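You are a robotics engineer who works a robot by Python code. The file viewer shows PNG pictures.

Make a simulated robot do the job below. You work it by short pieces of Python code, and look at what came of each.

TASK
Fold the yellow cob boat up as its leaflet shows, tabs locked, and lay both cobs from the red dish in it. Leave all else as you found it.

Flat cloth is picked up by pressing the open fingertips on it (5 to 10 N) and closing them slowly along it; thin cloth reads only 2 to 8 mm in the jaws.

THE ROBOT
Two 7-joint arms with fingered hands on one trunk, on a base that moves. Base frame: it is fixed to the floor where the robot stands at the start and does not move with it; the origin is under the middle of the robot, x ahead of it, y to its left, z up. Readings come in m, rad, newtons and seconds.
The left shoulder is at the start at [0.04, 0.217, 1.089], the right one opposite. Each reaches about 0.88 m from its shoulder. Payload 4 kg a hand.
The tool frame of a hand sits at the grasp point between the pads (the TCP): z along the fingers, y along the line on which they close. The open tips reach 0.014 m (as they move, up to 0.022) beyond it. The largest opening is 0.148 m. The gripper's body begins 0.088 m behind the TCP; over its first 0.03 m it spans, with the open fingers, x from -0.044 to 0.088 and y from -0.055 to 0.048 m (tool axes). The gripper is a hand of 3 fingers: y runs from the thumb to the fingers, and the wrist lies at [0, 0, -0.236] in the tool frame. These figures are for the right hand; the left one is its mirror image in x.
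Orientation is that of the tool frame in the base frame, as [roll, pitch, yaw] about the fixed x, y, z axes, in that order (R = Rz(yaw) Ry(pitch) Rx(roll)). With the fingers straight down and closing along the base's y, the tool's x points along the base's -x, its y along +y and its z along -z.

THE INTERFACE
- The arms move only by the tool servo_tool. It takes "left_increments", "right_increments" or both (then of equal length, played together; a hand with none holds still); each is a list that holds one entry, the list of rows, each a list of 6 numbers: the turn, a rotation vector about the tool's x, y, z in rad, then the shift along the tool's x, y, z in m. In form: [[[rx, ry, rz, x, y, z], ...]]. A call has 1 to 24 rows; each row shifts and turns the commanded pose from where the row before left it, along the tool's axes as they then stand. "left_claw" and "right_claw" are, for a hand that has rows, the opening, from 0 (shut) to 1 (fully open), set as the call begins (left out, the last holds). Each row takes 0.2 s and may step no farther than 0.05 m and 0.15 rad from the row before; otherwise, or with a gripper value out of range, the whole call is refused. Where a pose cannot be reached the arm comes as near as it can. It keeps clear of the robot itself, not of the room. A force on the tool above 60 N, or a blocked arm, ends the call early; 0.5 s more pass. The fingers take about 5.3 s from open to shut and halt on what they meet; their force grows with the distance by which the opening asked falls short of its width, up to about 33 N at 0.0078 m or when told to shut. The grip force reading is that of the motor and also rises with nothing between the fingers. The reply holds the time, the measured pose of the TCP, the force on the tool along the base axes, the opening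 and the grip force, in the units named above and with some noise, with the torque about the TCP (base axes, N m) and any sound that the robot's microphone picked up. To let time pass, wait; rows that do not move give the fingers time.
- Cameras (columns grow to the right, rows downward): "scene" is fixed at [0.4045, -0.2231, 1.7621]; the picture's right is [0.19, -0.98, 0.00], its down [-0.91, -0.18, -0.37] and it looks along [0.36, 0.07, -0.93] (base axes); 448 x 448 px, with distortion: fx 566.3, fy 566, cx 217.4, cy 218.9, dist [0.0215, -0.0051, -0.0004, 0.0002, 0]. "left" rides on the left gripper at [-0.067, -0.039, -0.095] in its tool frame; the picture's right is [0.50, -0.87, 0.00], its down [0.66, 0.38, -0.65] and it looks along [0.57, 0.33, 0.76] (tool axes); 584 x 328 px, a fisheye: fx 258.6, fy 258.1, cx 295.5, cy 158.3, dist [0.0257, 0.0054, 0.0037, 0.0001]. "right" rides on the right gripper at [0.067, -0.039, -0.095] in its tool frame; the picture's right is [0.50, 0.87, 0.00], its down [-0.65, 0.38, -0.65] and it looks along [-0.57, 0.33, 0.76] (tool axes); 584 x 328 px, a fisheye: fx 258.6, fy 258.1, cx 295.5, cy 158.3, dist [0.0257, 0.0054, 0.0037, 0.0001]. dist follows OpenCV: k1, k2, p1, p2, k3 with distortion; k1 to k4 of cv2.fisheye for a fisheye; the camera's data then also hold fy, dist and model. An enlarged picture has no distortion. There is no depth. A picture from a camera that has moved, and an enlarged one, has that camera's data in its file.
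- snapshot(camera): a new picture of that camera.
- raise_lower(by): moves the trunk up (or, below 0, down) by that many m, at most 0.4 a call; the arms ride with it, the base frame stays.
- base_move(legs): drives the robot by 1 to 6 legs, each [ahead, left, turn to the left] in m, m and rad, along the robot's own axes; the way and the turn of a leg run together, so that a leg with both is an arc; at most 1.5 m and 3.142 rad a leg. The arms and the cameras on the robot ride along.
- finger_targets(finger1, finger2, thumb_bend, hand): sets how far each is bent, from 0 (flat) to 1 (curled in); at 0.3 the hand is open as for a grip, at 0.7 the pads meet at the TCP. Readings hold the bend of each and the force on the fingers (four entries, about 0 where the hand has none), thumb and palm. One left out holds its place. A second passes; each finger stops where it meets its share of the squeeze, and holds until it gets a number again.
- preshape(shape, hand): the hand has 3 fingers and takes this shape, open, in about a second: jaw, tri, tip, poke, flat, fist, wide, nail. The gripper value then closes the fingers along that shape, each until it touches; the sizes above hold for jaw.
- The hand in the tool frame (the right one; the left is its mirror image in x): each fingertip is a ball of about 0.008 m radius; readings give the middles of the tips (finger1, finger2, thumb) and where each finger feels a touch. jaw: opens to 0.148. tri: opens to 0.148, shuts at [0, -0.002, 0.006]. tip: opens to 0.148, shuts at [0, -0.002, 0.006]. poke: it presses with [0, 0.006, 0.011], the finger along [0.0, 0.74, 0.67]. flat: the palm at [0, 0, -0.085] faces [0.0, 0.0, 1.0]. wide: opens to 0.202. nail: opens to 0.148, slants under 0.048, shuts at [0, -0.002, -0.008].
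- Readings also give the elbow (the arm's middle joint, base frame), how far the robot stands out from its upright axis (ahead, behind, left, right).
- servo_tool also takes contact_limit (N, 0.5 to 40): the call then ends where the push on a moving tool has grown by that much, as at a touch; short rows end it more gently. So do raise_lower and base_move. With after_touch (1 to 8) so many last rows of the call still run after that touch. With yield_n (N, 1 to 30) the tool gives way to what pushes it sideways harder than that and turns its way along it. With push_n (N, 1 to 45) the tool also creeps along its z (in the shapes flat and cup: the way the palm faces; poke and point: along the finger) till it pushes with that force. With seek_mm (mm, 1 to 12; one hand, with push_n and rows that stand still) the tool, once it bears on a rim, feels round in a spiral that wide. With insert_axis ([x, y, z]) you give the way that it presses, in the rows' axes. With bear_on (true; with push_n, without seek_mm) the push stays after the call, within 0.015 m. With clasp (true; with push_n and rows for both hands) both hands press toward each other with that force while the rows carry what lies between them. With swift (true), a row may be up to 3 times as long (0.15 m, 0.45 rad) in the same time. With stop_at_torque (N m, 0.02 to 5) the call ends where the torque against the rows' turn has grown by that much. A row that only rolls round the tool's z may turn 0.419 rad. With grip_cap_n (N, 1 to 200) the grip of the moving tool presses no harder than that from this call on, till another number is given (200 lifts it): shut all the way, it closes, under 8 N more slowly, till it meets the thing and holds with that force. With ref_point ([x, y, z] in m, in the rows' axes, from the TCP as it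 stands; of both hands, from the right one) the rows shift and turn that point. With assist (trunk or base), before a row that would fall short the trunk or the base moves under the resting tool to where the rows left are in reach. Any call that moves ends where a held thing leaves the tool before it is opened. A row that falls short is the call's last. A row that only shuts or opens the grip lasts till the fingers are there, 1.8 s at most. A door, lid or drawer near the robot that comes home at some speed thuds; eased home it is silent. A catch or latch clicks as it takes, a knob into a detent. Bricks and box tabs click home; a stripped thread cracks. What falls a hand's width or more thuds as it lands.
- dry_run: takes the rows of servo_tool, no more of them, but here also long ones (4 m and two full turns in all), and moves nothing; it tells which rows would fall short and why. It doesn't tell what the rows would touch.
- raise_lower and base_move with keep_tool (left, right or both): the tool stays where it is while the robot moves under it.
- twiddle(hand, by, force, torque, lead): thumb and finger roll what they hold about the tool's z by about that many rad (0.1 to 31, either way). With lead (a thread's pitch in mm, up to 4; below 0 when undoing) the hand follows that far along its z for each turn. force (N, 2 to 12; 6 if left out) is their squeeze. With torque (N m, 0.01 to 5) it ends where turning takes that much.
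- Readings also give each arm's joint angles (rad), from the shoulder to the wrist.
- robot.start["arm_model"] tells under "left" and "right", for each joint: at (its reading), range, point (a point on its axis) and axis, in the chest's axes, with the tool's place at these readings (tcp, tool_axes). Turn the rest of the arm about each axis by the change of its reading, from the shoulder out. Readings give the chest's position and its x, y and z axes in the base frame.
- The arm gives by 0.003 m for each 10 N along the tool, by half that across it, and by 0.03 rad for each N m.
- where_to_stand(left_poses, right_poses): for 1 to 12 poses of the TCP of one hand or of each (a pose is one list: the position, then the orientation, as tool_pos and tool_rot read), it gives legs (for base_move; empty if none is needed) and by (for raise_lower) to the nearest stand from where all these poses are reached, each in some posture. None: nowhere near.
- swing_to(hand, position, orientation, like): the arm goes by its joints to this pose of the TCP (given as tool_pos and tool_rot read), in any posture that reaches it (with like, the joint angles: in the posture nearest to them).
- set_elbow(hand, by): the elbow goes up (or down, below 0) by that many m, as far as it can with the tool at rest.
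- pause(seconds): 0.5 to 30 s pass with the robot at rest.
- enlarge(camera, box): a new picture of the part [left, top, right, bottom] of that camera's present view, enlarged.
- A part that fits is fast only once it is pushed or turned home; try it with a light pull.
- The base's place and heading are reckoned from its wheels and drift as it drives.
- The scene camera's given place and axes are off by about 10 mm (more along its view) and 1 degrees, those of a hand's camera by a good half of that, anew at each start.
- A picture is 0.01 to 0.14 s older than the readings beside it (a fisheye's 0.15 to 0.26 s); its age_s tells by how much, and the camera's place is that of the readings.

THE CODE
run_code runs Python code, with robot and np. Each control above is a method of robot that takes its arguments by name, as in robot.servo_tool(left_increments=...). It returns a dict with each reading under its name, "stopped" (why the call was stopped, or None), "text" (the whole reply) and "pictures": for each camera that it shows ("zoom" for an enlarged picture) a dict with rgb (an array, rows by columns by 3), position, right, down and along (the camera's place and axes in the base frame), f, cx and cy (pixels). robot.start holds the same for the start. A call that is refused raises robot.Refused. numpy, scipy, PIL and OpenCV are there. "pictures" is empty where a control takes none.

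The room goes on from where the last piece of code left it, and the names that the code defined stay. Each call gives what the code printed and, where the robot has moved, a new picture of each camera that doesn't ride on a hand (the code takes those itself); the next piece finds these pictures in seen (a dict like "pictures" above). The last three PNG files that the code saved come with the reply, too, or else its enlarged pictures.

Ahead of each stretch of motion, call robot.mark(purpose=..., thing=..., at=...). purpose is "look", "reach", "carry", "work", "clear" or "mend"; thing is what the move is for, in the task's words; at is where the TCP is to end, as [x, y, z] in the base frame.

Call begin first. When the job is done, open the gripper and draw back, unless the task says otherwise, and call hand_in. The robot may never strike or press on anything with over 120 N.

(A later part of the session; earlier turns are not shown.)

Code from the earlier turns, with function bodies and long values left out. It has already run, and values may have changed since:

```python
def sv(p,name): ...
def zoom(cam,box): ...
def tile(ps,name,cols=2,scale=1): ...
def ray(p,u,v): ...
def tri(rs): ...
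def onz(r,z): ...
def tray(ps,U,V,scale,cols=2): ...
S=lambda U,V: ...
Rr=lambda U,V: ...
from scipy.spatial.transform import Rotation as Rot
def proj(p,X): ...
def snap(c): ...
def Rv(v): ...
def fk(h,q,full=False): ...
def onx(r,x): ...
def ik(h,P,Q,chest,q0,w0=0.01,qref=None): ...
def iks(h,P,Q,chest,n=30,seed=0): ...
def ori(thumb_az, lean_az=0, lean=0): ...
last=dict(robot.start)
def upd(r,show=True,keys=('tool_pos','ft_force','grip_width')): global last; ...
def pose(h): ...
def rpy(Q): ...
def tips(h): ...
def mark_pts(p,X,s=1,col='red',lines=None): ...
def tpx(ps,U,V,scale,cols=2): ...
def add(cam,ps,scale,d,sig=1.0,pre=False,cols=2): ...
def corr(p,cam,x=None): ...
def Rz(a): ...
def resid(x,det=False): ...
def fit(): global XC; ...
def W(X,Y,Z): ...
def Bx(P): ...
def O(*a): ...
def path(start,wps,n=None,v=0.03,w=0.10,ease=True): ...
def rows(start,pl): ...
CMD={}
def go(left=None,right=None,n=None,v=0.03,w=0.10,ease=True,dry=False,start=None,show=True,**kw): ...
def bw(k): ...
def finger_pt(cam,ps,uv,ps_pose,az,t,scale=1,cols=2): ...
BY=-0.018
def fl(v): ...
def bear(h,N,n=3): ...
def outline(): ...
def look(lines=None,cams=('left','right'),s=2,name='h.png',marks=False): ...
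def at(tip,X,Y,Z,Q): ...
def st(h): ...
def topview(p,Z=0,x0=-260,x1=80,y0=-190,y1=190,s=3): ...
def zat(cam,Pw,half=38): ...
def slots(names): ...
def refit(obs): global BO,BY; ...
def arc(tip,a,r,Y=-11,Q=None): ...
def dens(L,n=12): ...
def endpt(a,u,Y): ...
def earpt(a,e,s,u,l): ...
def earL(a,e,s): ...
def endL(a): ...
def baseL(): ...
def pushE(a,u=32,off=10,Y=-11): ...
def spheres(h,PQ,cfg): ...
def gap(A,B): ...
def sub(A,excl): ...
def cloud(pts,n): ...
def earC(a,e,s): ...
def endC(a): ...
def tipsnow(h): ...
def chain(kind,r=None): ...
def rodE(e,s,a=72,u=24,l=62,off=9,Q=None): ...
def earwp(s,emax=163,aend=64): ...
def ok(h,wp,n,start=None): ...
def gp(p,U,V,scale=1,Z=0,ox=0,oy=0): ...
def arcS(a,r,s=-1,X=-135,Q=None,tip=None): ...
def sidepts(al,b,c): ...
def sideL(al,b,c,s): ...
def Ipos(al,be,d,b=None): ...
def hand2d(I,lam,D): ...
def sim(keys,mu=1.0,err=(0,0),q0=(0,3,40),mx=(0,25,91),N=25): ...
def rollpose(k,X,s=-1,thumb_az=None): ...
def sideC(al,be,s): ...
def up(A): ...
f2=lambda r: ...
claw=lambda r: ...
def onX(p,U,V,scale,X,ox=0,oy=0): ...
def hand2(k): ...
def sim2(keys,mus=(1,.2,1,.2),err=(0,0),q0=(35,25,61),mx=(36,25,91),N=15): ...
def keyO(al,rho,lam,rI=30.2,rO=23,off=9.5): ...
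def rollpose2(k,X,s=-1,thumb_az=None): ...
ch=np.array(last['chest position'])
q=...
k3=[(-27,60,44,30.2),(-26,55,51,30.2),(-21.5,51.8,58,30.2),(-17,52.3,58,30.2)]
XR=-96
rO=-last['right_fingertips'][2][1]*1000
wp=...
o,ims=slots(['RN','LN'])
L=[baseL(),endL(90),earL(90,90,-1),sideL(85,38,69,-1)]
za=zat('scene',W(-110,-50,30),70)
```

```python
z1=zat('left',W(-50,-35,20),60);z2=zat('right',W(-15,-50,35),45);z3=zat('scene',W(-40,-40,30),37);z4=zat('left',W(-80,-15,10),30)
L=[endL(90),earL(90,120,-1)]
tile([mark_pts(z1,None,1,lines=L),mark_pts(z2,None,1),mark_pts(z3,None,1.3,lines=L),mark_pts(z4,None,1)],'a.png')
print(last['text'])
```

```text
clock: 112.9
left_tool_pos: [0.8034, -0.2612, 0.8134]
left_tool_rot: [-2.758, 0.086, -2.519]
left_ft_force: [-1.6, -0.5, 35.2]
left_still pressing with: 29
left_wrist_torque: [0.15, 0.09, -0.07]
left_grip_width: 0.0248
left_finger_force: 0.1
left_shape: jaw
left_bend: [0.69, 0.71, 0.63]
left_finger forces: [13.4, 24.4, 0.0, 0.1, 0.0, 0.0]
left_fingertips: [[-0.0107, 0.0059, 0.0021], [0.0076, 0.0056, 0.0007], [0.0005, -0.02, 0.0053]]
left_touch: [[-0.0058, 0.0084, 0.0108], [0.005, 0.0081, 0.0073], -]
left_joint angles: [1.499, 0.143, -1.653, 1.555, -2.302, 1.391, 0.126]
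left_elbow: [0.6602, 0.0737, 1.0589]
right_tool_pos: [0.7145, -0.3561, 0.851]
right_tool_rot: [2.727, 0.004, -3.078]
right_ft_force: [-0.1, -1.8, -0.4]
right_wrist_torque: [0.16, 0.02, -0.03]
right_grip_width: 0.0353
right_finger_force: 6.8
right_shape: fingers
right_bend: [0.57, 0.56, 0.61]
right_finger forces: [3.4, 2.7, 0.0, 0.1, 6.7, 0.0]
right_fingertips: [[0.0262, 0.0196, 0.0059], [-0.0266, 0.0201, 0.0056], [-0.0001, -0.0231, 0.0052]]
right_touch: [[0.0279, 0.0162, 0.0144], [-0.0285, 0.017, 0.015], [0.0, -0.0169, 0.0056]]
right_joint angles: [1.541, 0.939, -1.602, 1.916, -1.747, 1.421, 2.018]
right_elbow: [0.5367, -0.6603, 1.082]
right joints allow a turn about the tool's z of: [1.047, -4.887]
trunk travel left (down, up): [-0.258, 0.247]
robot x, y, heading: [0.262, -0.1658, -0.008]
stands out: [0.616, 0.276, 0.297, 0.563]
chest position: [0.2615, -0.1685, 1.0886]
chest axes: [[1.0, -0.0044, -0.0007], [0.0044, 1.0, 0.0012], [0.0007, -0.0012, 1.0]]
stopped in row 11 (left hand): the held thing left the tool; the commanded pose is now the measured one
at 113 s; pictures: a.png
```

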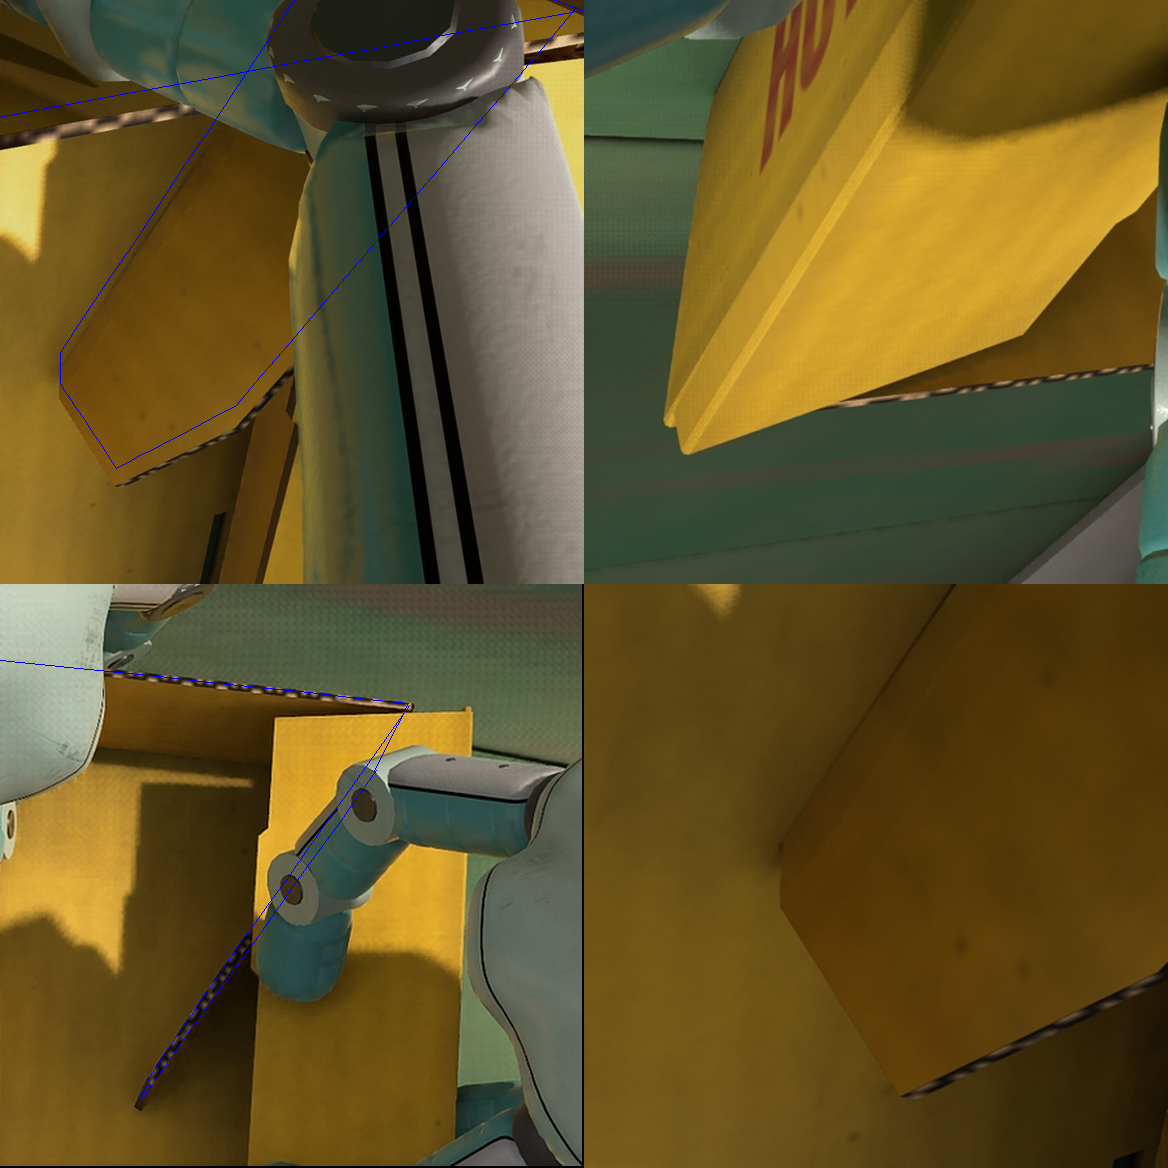

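```python
P,Q=pose('left');c=tips('left')[1];R_=Rv(Rz(BY)@np.array([0,1,0])*np.radians(3))
tg=(c+R_@(P-c),R_@Q)
robot.mark(purpose='mend',thing='right ear of the yellow cob boat',at=fl(tg[0]))
go(left=[tg],n=6,ease=False,push_n=22,bear_on=True,insert_axis=fl(Q.T@[0,0,-1]));st('left');st('right')
z1=zat('left',W(-50,-35,20),60);z3=zat('scene',W(-40,-30,30),42)
tile([mark_pts(z1,None,1,lines=L),mark_pts(z3,None,1.3,lines=L)],'a.png')
```

```text
stopped: None | clock: 114.9 ; left joints allow a turn about the tool's z of: [3.142, -3.316]
  left tool_pos=[0.8073, -0.2599, 0.822] ft_force=[7.0, 0.0, 23.9] grip_width=0.0268
  right tool_pos=[0.7148, -0.356, 0.8509] ft_force=[-2.8, -2.2, 1.9] grip_width=0.0353
left tips(box mm) [[21.6, 53.9, 5.8], [-16.4, 25.9, 7.2], [16.4, 12.8, 19.6]] F [7.0, 0.0, 23.9] T [-0.01, 0.17, -0.04] ff [5.0, 19.6, 0.0, 0.1, 0.1, 0.0] ['left_touch: [[-0.0236, 0.0188, 0.0179], [0.0199, 0.0145, 0.016], -]']
right tips(box mm) [[-120.7, -38.2, 50.3], [-67.7, -37.5, 50.2], [-93.9, -77.0, 34.6]] F [-2.8, -2.2, 1.9] T [0.17, 0.02, 0.01] ff [4.0, 3.9, 0.0, 0.0, 6.8, 0.1] ['right_touch: [[0.0284, 0.0157, 0.015], [-0.028, 0.0162, 0.015], [-0.0003, -0.017, 0.0061]]']
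at 115 s; pictures: scene, a.png
```

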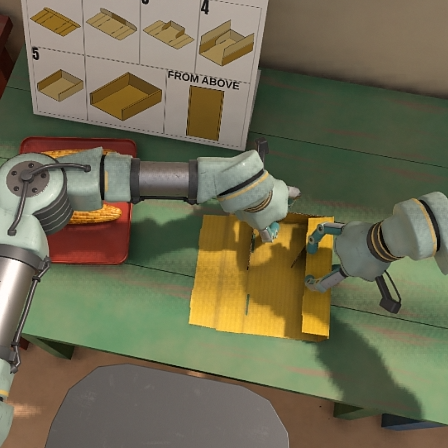

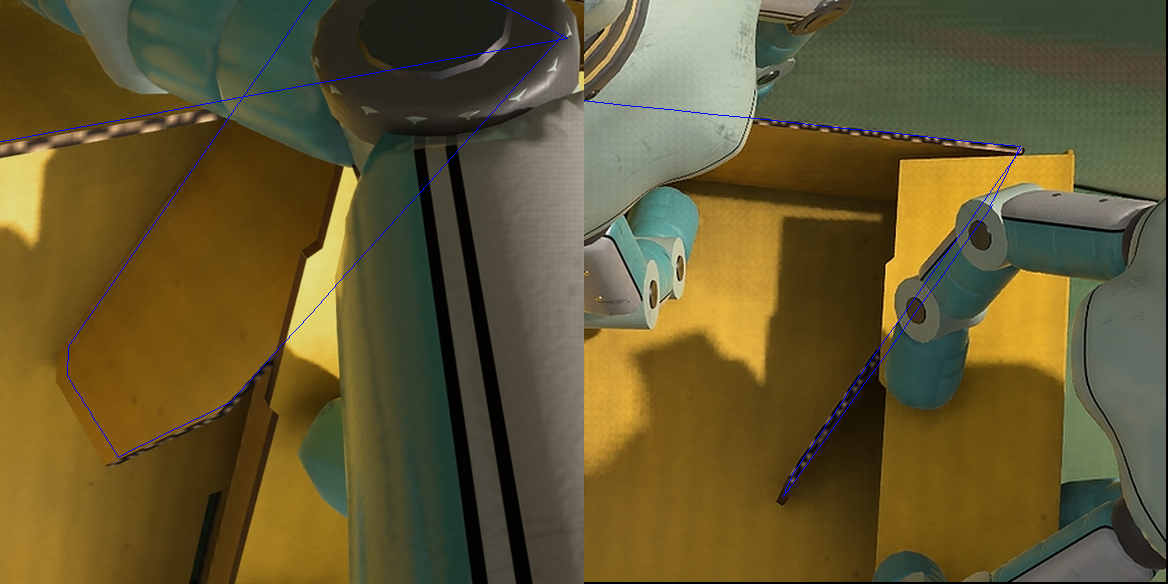

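```python
ps=look([baseL(),endL(90),earL(90,120,-1),earL(90,88,1),outline()],cams=('left',))
zl=[zat('left',W(-15,-55,35),40),zat('left',W(-50,60,15),75)]
zs_=[zat('scene',W(-190,-50,20),37),zat('scene',W(-70,50,20),37)]
tile([zl[0],zl[1],mark_pts(zs_[0],None,1.3,lines=[baseL()]),mark_pts(zs_[1],None,1.3,lines=[baseL(),earL(90,88,1)])],'a.png')
```

```text
at 115 s; pictures: h.png, a.png
```

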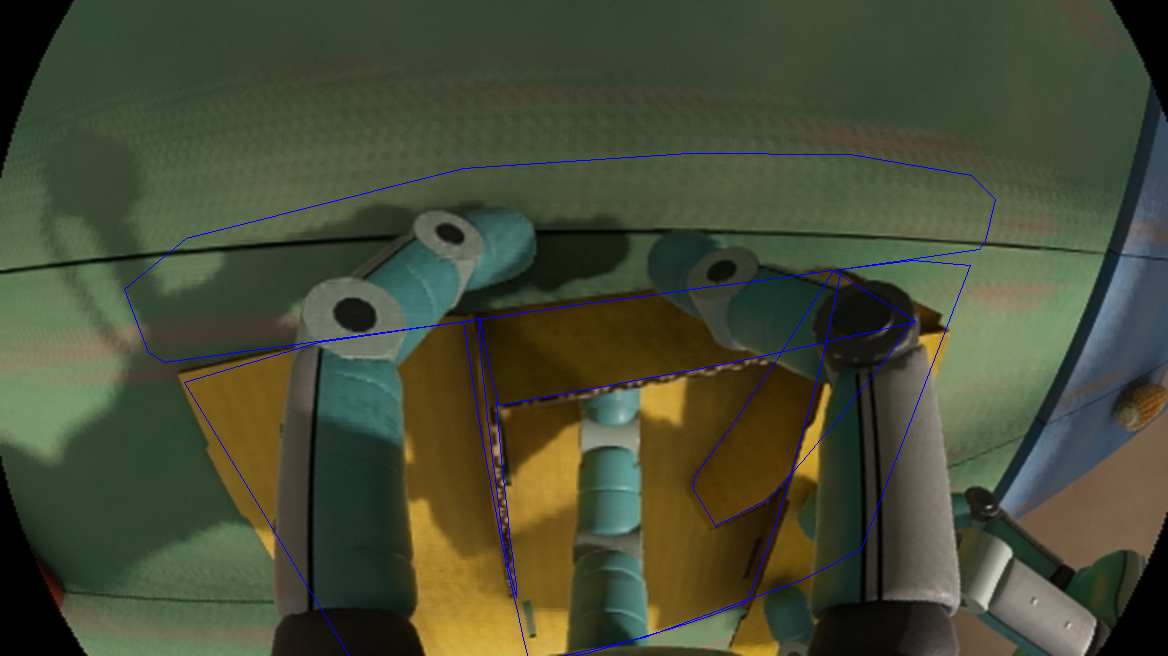

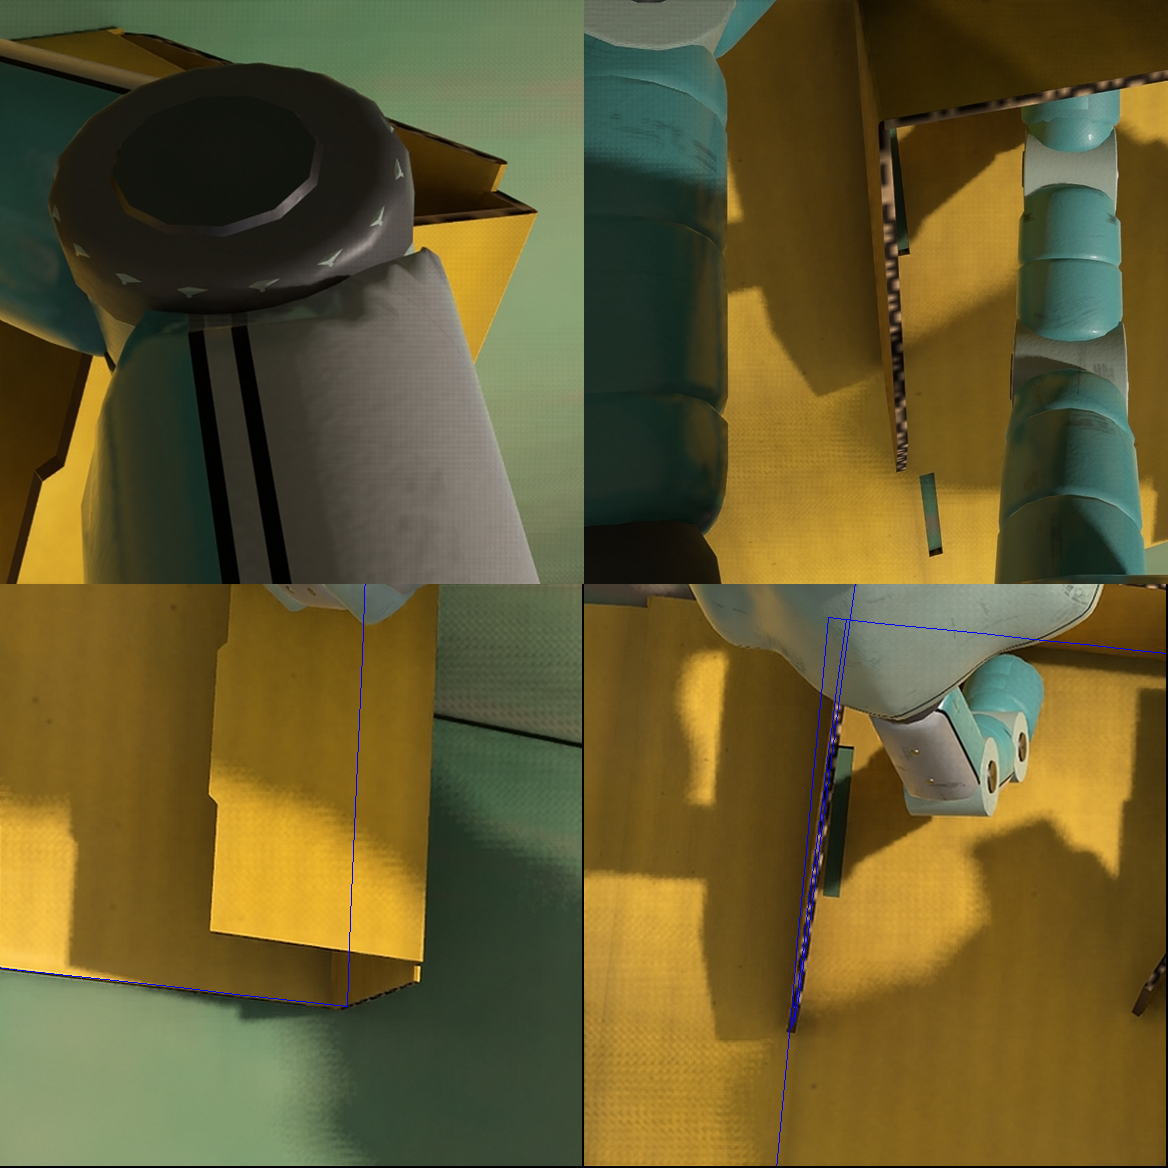

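```python
for n,a in {'A':(118,33,1,-0.3),'B':(503,163,1,-0.3),'strip0':(497,192,1,-4),'C':(536,213,1,-4),'flap':(415,222,1,-5),'tabroot top':(66,467,1,-33)}.items(): v=onX(zl[0],*a);print(n,round(v[1]+65.4,1),round(v[2],1))
def R2(p,U,V,scale=1,ox=0,oy=0): return ray(p,(U-ox+.5)/scale-.5,(V-oy+.5)/scale-.5)
for n,(a,b) in {'tab root far':(R2(zl[0],66,467),R2(z3,893,257,1.3,584)),'tab root near':(R2(z1,278,413),R2(z3,886,390,1.3,584)),'B':(R2(zl[0],506,163),R2(z3,1073,151,1.3,584)),'C':(R2(zl[0],537,213),R2(z3,1074,156,1.3,584)),'ear c':(R2(z1,107,464),R2(z3,787,482,1.3,584)),'ear b':(R2(z1,57,377),R2(z3,779,501,1.3,584)),'LFn':(R2(zl[1],903,254,1,584),R2(zs_[1],832,896,1.3,584,584))}.items():
    x,e=tri([a,b]);print(n,(Bx(x)+[0,65.4,0]).round(1),round(e[0]*1000,1))
for n,a in {'B':(420,981,1.3,-211.3,0,584),'C':(422,961,1.3,-207.5,0,584),'E':(210,930,1.3,-205.2,0,584),'A':(345,1007,1.3,-211.3,0,584)}.items(): v=onX(zs_[0],*a);print('near',n,round(v[1]+65.4,1),round(v[2],1))
```

```text
A 2.0 -1.5
B -10.0 40.9
strip0 -11.0 40.8
C -10.5 45.4
flap 1.0 41.8
tabroot top 33.3 37.2
tab root far [-32.1  34.3  38.1] 0.1
tab root near [-67.1  34.3  37.5] 0.1
B [ 0.2 -8.8 41.8] 0.1
C [-3.1 -8.3 46.6] 0.2
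ear c [-88.9  55.5  23.1] 0.0
ear b [-87.7  55.2   2.8] 0.4
LFn [-67.  124.5  -1.2] 0.3
near B -8.2 38.6
near C -8.1 40.3
near E 34.8 36.1
near A 0.5 1.3
at 115 s; pictures: none, as the robot has not moved
```

```python
P,Q=pose('left');c=tips('left')[1];print(last['left_fingertips'])
def about(PQ,c,axis,deg): R_=Rv(Rz(BY)@np.array(axis,float)*np.radians(deg));return (c+R_@(PQ[0]-c),R_@PQ[1])
for d in (0,-2,-4,-6,-8):
    A=spheres('left',about((P,Q),c,[0,1,0],d),[('jaw',28),('jaw',23),('jaw',20.5)]);print(d,gap(sub(A,['f1']),endC(90)),A[0][[17,35,53],:3].round(0).tolist())
# the earlier pose, in which the thumb just touched the wall's top
Pp,Qp=np.array([0.8023,-0.2604,0.8106]),Rot.from_euler('xyz',[-2.758,0.086,-2.519]).as_matrix()
print(gap(sub(spheres('left',(Pp,Qp),[('jaw',20.5)]*3),['f0','f1']),endC(90)))
print(Rot.from_matrix(Q@Qp.T).as_rotvec(degrees=True))
```

```text
[[-0.0252, 0.0145, 0.0088], [0.0217, 0.0097, 0.0068], [0.0002, -0.0209, 0.0062]]
0 (np.float64(7.6), 'f2.2', 'end') [[20.0, 54.0, 9.0], [-16.0, 29.0, 7.0], [16.0, 13.0, 20.0]]
-2 (np.float64(7.1), 'f2.2', 'end') [[20.0, 54.0, 10.0], [-16.0, 29.0, 7.0], [16.0, 13.0, 21.0]]
-4 (np.float64(6.4), 'f2.1', 'end') [[20.0, 54.0, 11.0], [-16.0, 29.0, 7.0], [15.0, 13.0, 22.0]]
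-6 (np.float64(5.3), 'f2.1', 'end') [[20.0, 54.0, 12.0], [-16.0, 29.0, 7.0], [15.0, 13.0, 23.0]]
-8 (np.float64(4.2), 'f2.1', 'end') [[20.0, 54.0, 14.0], [-16.0, 29.0, 7.0], [14.0, 13.0, 24.0]]
(np.float64(2.6), 'f2.2', 'end')
[-0.2655  2.6288 -0.0277]
at 115 s; pictures: none, as the robot has not moved
```

```python
cc=P+Q@np.array([0.0199,0.0145,0.016])
RH=spheres('right',pose('right'),[('jaw',30),('jaw',30),('jaw',23)])
for yw in (-8,-11,-14):
  for d in (-4,-7):
    pq=about(about((P,Q),cc,[0,0,1],yw),cc,[0,1,0],d)
    A=spheres('left',pq,[('jaw',22),('jaw',23),('jaw',20.5)]);print(yw,d,gap(sub(A,['f1']),endC(90)),A[0][[17,35,53],:3].round(0).tolist(),gap(A,earC(90,88,1))[0],gap(A,spheres('right',rollpose((15,16,-5,24),XR),[('jaw',16)]*3)))
```

```text
-8 -4 (np.float64(2.5), 'f2.1', 'end') [[19.0, 44.0, 12.0], [-17.0, 29.0, 7.0], [12.0, 9.0, 22.0]] 8.1 (np.float64(34.4), 'body', 'body')
-8 -7 (np.float64(0.3), 'f2.1', 'end') [[18.0, 44.0, 14.0], [-17.0, 29.0, 7.0], [11.0, 9.0, 23.0]] 7.6 (np.float64(31.1), 'body', 'body')
-11 -4 (np.float64(1.2), 'f2.1', 'end') [[20.0, 42.0, 12.0], [-17.0, 29.0, 7.0], [11.0, 8.0, 22.0]] 6.3 (np.float64(35.4), 'body', 'body')
-11 -7 (np.float64(-0.9), 'f2.1', 'end') [[19.0, 42.0, 14.0], [-17.0, 29.0, 7.0], [10.0, 8.0, 23.0]] 5.7 (np.float64(32.1), 'body', 'body')
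-14 -4 (np.float64(-0.2), 'f2.1', 'end') [[20.0, 40.0, 12.0], [-17.0, 29.0, 7.0], [10.0, 6.0, 21.0]] 4.5 (np.float64(36.4), 'body', 'body')
-14 -7 (np.float64(-2.4), 'f2.1', 'end') [[20.0, 40.0, 14.0], [-17.0, 29.0, 7.0], [9.0, 6.0, 23.0]] 3.9 (np.float64(33.1), 'body', 'body')
at 115 s; pictures: none, as the robot has not moved
```

```python
tg=about(about((P,Q),cc,[0,0,1],-9),cc,[0,1,0],-5)
robot.mark(purpose='mend',thing='end wall of the yellow cob boat',at=fl(tg[0]))
go(left=[tg],n=6,push_n=22,bear_on=True,insert_axis=fl(Q.T@[0,0,-1]));st('left');st('right')
o,ims=slots(['LN','LF']);print(o)
rr=[np.hypot(*t[:2])*1000 for t in last['left_fingertips']]
print(rr,gap(sub(spheres('left',pose('left'),[('jaw',r) for r in rr]),['f1']),endC(90)))
z1=zat('left',W(-20,-10,30),70);z3=zat('scene',W(-40,-20,30),42)
tile([mark_pts(z1,None,1,lines=L),mark_pts(z3,None,1.3,lines=L)],'a.png')
```

```text
stopped: None | clock: 116.8 ; left joints allow a turn about the tool's z of: [3.142, -3.491]
  left tool_pos=[0.8043, -0.2629, 0.8221] ft_force=[0.0, -1.0, 23.8] grip_width=0.0259
  right tool_pos=[0.7148, -0.356, 0.8509] ft_force=[-2.5, -2.2, 1.4] grip_width=0.0352
left tips(box mm) [[16.4, 42.9, 11.2], [-16.4, 27.8, 7.5], [10.1, 8.5, 20.2]] F [0.0, -1.0, 23.8] T [-0.07, 0.4, 0.08] ff [0.0, 23.0, 0.1, 0.0, 1.5, 0.1] ['left_touch: [-, [0.015, 0.0122, 0.015], [0.007, -0.0293, -0.0141]]']
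right tips(box mm) [[-120.7, -38.1, 50.3], [-67.7, -37.6, 50.3], [-93.9, -77.0, 34.6]] F [-2.5, -2.2, 1.4] T [0.16, 0.06, 0.03] ff [4.1, 3.5, 0.0, 0.0, 6.7, 0.0] ['right_touch: [[0.0278, 0.0159, 0.015], [-0.0283, 0.0156, 0.0157], [-0.0002, -0.0176, 0.0053]]']
{'LN': array([-161.5   ,   59.8476])}
[np.float64(20.738611332488006), np.float64(20.48243149628481), np.float64(20.900956915892632)] (np.float64(0.2), 'f2.1', 'end')
at 117 s; pictures: scene, a.png
```

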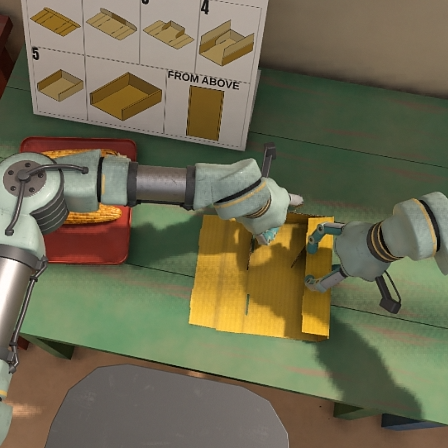

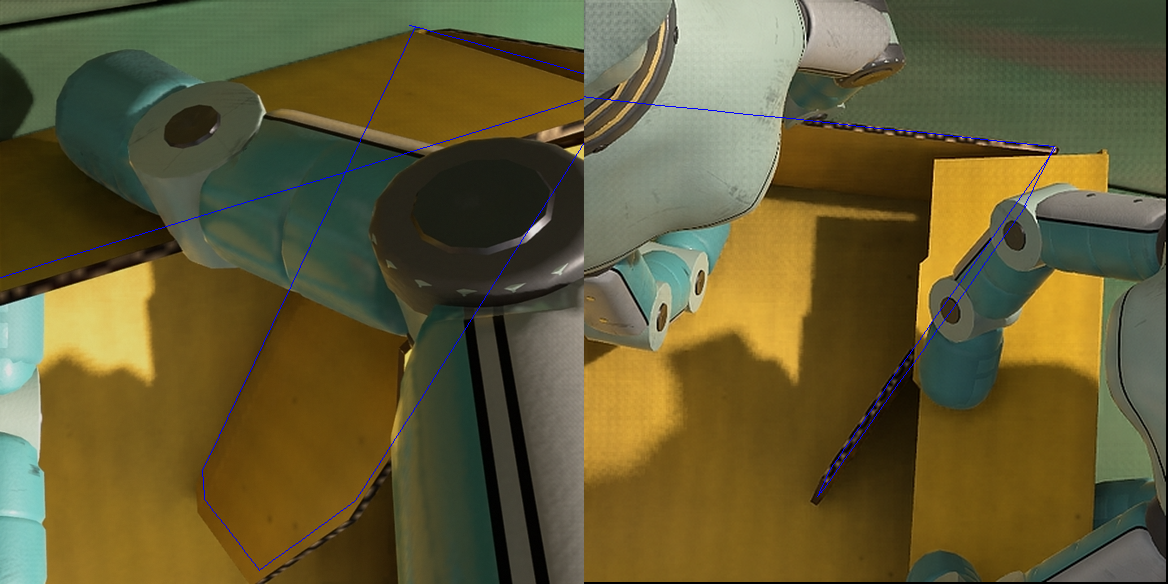

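```python
PQ=pose('right');cO=tips('right')[2]
t1=about(PQ,cO,[1,0,0],9);t2=about(PQ,cO,[1,0,0],13);t2=(t2[0]+Rz(BY)@[0,0.004,0],t2[1])
robot.mark(purpose='mend',thing='right ear of the yellow cob boat',at=fl(t2[0]))
go(right=[t1,t2],n=7);st('right');st('left')
z1=zat('left',W(-40,-30,25),70);z3=zat('scene',W(-50,-30,30),42)
tile([mark_pts(z1,None,1),mark_pts(z3,None,1.3,lines=L)],'a.png')
```

```text
stopped: stopped in row 6 (right hand): the held thing left the tool; the commanded pose is now the measured one | clock: 118.5 ; right joints allow a turn about the tool's z of: [1.047, -4.712] ; stopped in row 6 (right hand): the held thing left the tool; the commanded pose is now the measured one
  left tool_pos=[0.8043, -0.2634, 0.8225] ft_force=[0.2, -1.9, 23.3] grip_width=0.0251
  right tool_pos=[0.7136, -0.3578, 0.8519] ft_force=[-0.5, -1.0, 0.2] grip_width=0.0348
right tips(box mm) [[-121.3, -44.1, 52.7], [-68.1, -44.2, 51.6], [-94.9, -77.7, 26.3]] F [-0.5, -1.0, 0.2] T [0.02, 0.01, 0.0] ff [0.6, 0.6, 0.1, 0.0, 1.7, 0.1] ['right_touch: [[0.0279, 0.0118, 0.0148], [-0.0283, 0.0113, 0.0148], [-0.0005, -0.0212, 0.0089]]']
left tips(box mm) [[16.4, 42.4, 11.6], [-15.7, 28.0, 6.9], [10.0, 9.4, 20.6]] F [0.2, -1.9, 23.3] T [-0.09, 0.38, 0.1] ff [0.0, 23.4, 0.1, 0.0, 1.8, 0.0] ['left_touch: [-, [0.0147, 0.0134, 0.0154], [0.0069, -0.027, -0.0137]]']
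at 119 s; pictures: scene, a.png
```

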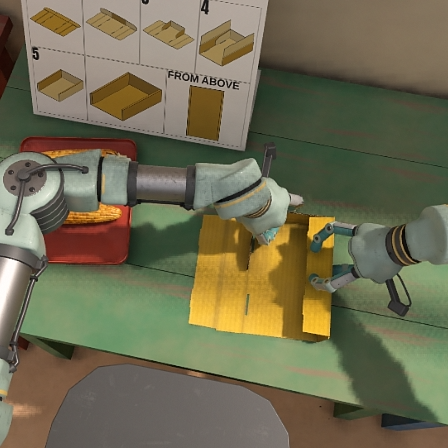

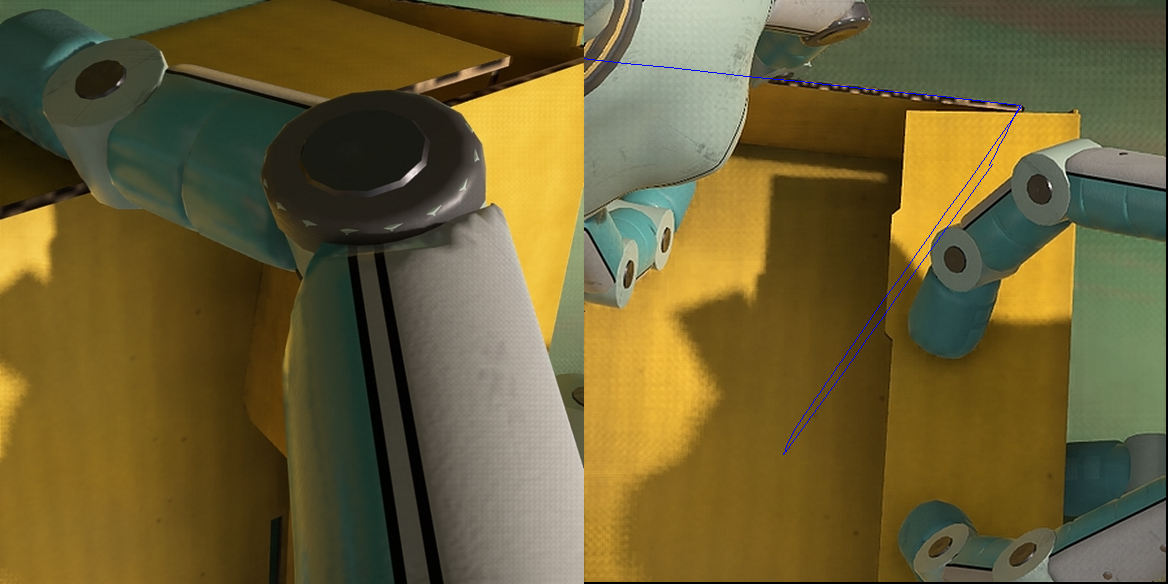

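```python
print(gp(z1,244,392,Z=-1),gp(z1,262,268,Z=-1))
z2=zat('left',W(-90,-45,5),35)
L2=[earL(90,e,-1) for e in (90,100,110)]
tile([mark_pts(z2,None,1.2,lines=L2),mark_pts(z1,None,1.2,lines=L2)],'a.png')
```

```text
[-98.455  -49.0086] [-63.6647 -53.5747]
at 119 s; pictures: a.png
```

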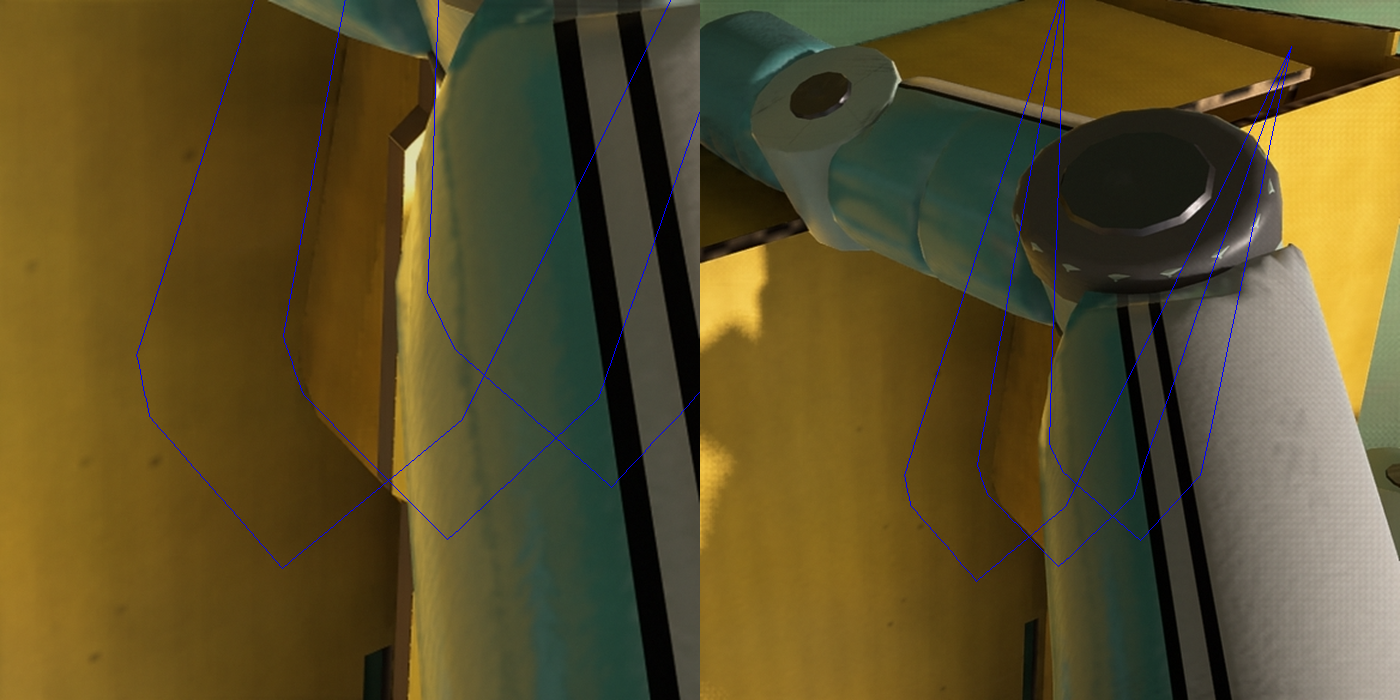

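```python
P,Q=pose('left');cc=P+Q@np.array([0.0147,0.0134,0.0154])
tg=about((P,Q),cc,[0,1,0],2.6)
robot.mark(purpose='mend',thing='right ear of the yellow cob boat',at=fl(tg[0]))
go(left=[tg],n=4,ease=False,push_n=22,bear_on=True,insert_axis=fl(Q.T@[0,0,-1]));st('left');st('right')
z1=zat('left',W(-40,-30,25),70);z2=zat('left',W(-90,-45,5),35)
L2=[earL(90,e,-1) for e in (90,100)]+[endL(90)]
tile([mark_pts(z2,None,1.2,lines=L2),mark_pts(z1,None,1.2,lines=L2)],'a.png')
```

```text
stopped: None | clock: 120.3 ; left joints allow a turn about the tool's z of: [3.142, -3.491]
  left tool_pos=[0.8045, -0.265, 0.8218] ft_force=[0.6, -4.7, 21.1] grip_width=0.0252
  right tool_pos=[0.7136, -0.3581, 0.8523] ft_force=[-0.3, -1.0, 1.0] grip_width=0.0307
left tips(box mm) [[16.2, 40.8, 10.3], [-16.5, 27.1, 6.9], [10.1, 7.8, 19.6]] F [0.6, -4.7, 21.1] T [-0.07, 0.31, 0.03] ff [0.0, 22.2, 0.0, 0.1, 0.2, 0.0] ['left_touch: [-, [0.0136, 0.0137, 0.0146], -]']
right tips(box mm) [[-121.4, -44.4, 53.1], [-68.0, -42.7, 52.8], [-94.8, -74.7, 32.7]] F [-0.3, -1.0, 1.0] T [0.03, 0.02, 0.01] ff [1.1, 0.7, 0.0, 0.0, 1.7, 0.0] ['right_touch: [[0.0279, 0.0121, 0.0155], [-0.0287, 0.0116, 0.0151], [-0.0002, -0.015, 0.008]]']
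at 120 s; pictures: scene, a.png
```

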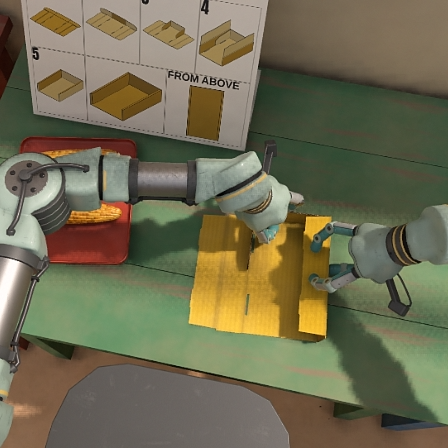

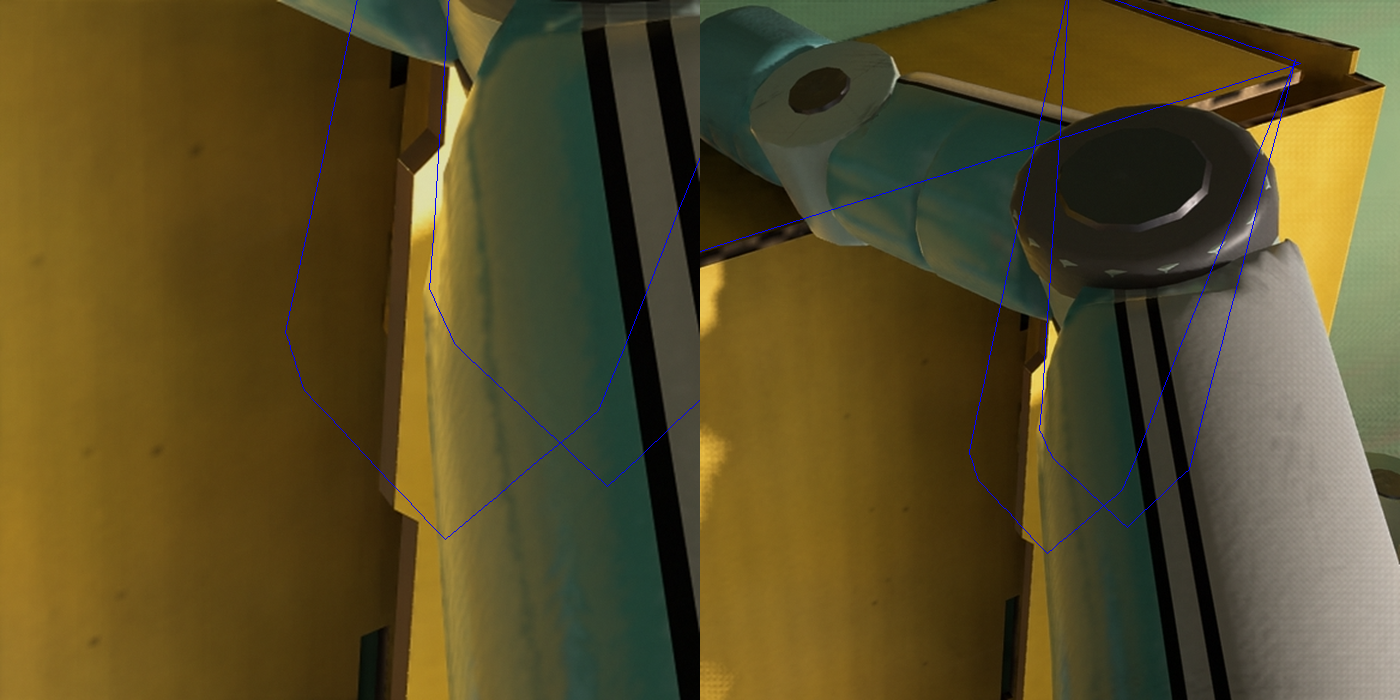

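```python
print(last['right_fingertips'],last['right_bend'])
TO=np.array([0,-0.0215,0.006])
def poseO(s_,h_,lam,X=-96,s=-1,tip=None): return at(TO if tip is None else tip,X,s*(65.4-s_),h_-1,O(90*s,90*s,lam))
P,Q=pose('right');print(Bx(P+Q@TO)+[0,65.4,1])
wp=[poseO(-7.5,34,27),poseO(-7,33,14),poseO(-7,31,3),poseO(-7,30,-3)]
LH=spheres('left',pose('left'),[('jaw',21)]*3);print([gap(LH,spheres('right',w_,[('jaw',30)]*3)) for w_ in wp[-1:]])
robot.mark(purpose='work',thing='right flap of the yellow cob boat',at=fl(wp[-1][0]))
if ok('right',wp,11):
    go(right=wp,n=11);st('right');st('left')
    z1=zat('left',W(-40,-40,25),70);z3=zat('scene',W(-110,-40,30),65)
    tile([mark_pts(z1,None,1.2),mark_pts(z3,None,1.56,lines=[baseL()])],'a.png')
    ps=look(cams=('right',))
```

```text
[[0.0265, 0.0157, 0.0053], [-0.0269, 0.0171, 0.0063], [-0.0002, -0.0207, 0.0046]] [0.58, 0.57, 0.62]
[-94.9601  -9.1049  32.0715]
[(np.float64(33.8), 'body', 'body')]
stopped: stopped in row 5 (right hand): the held thing left the tool; the commanded pose is now the measured one | clock: 122.0 ; right joints allow a turn about the tool's z of: [0.873, -5.061] ; stopped in row 5 (right hand): the held thing left the tool; the commanded pose is now the measured one
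  left tool_pos=[0.8044, -0.2647, 0.8217] ft_force=[1.1, -4.2, 21.5] grip_width=0.0253
  right tool_pos=[0.7139, -0.3508, 0.85] ft_force=[0.5, 0.4, 1.7] grip_width=0.0333
right tips(box mm) [[-120.6, -36.4, 46.0], [-67.7, -35.5, 45.5], [-93.5, -75.1, 32.6]] F [0.5, 0.4, 1.7] T [0.05, 0.08, 0.01] ff [2.0, 0.0, 0.0, 0.0, 0.0, 0.0] ['right_touch: [[0.0269, 0.011, 0.0147], -, -]']
left tips(box mm) [[16.1, 41.1, 10.2], [-16.8, 27.1, 7.5], [10.1, 8.1, 19.5]] F [1.1, -4.2, 21.5] T [-0.09, 0.34, 0.1] ff [0.1, 21.9, 0.1, 0.0, 0.3, 0.0] ['left_touch: [-, [0.0144, 0.0142, 0.0148], -]']
at 122 s; pictures: scene, a.png, h.png
```

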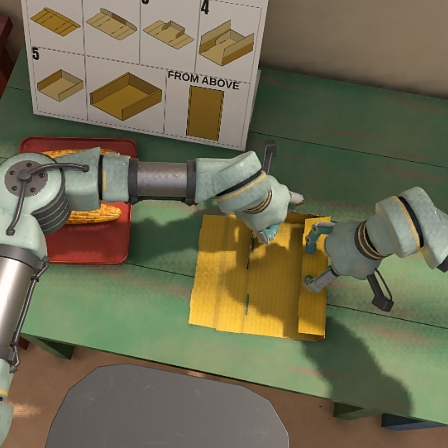

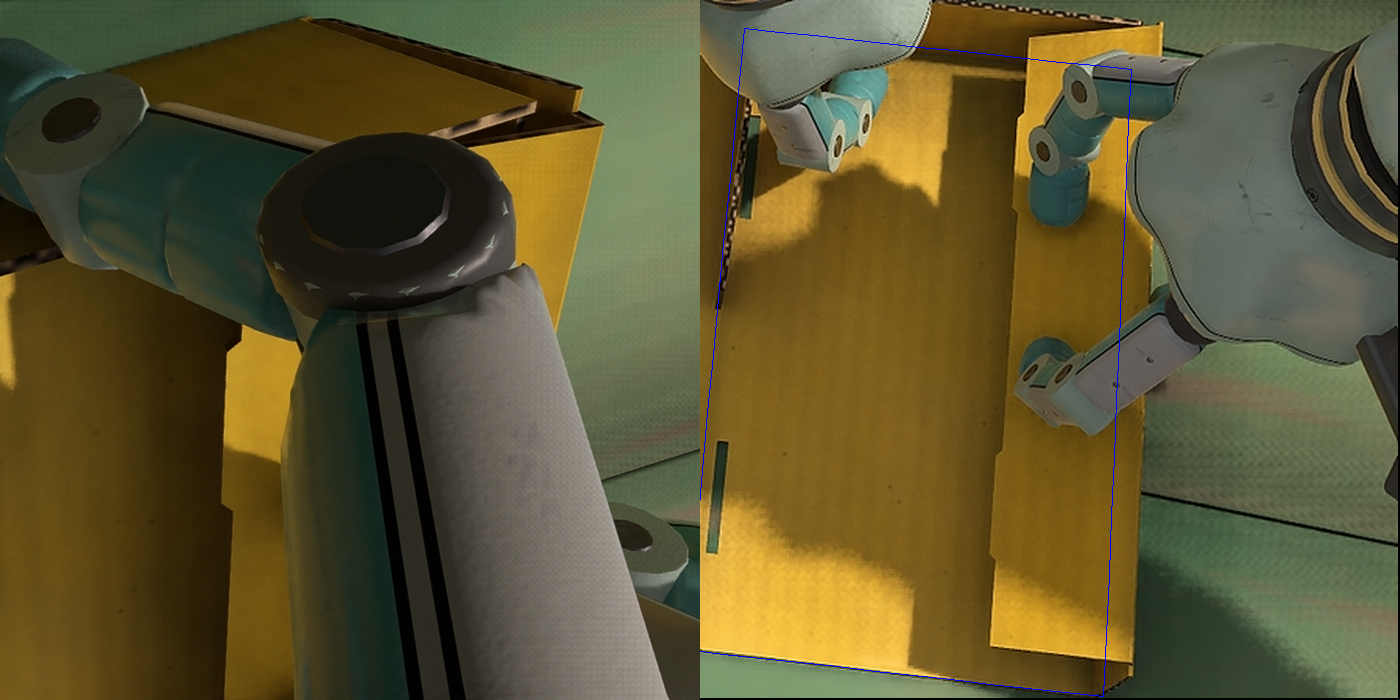

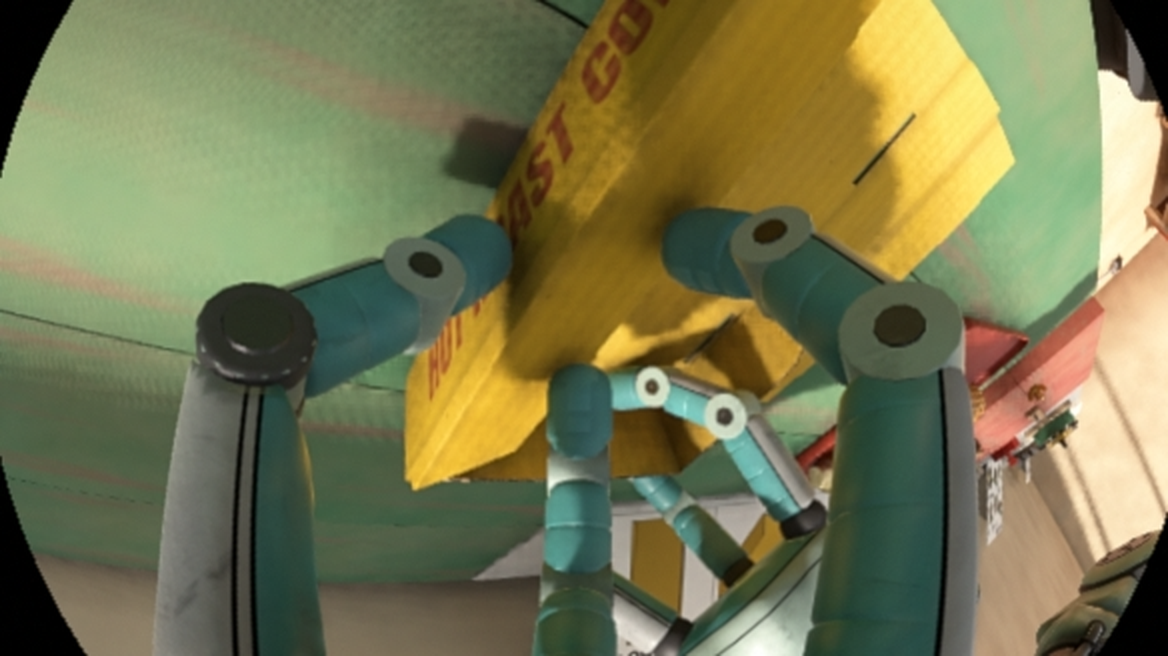

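```python
wp=[poseO(-7,32,8),poseO(-7.5,30,-3)]
go(right=wp,n=7);st('right');st('left')
def look3(s=-1,X=-110):
    oth,me=('left','right') if s<0 else ('right','left')
    z1=zat(oth,W(-40,40*s,25),70);z3=zat('scene',W(X,40*s,30),65)
    tile([mark_pts(z1,None,1.2),mark_pts(z3,None,1.56,lines=[baseL()])],'a.png')
    look(cams=(me,));return z1,z3
z1,z3=look3()
```

```text
stopped: None | clock: 123.8 ; right joints allow a turn about the tool's z of: [1.222, -5.411]
  left tool_pos=[0.8045, -0.2647, 0.8213] ft_force=[1.2, -4.6, 20.8] grip_width=0.0258
  right tool_pos=[0.7132, -0.3492, 0.8402] ft_force=[0.4, 2.3, 2.6] grip_width=0.034
right tips(box mm) [[-121.2, -36.1, 30.1], [-67.4, -34.9, 30.0], [-94.0, -76.9, 32.0]] F [0.4, 2.3, 2.6] T [0.02, 0.05, -0.03] ff [1.8, 1.0, 0.0, 0.0, 0.1, 0.0] ['right_touch: [[0.0272, 0.0119, 0.0145], [-0.0291, 0.0119, 0.0147], -]']
left tips(box mm) [[16.2, 41.0, 9.8], [-16.7, 27.1, 7.1], [10.2, 8.1, 19.1]] F [1.2, -4.6, 20.8] T [-0.06, 0.29, 0.08] ff [0.0, 21.6, 0.0, 0.0, 0.2, 0.0] ['left_touch: [-, [0.0136, 0.0147, 0.0132], -]']
at 124 s; pictures: scene, a.png, h.png
```

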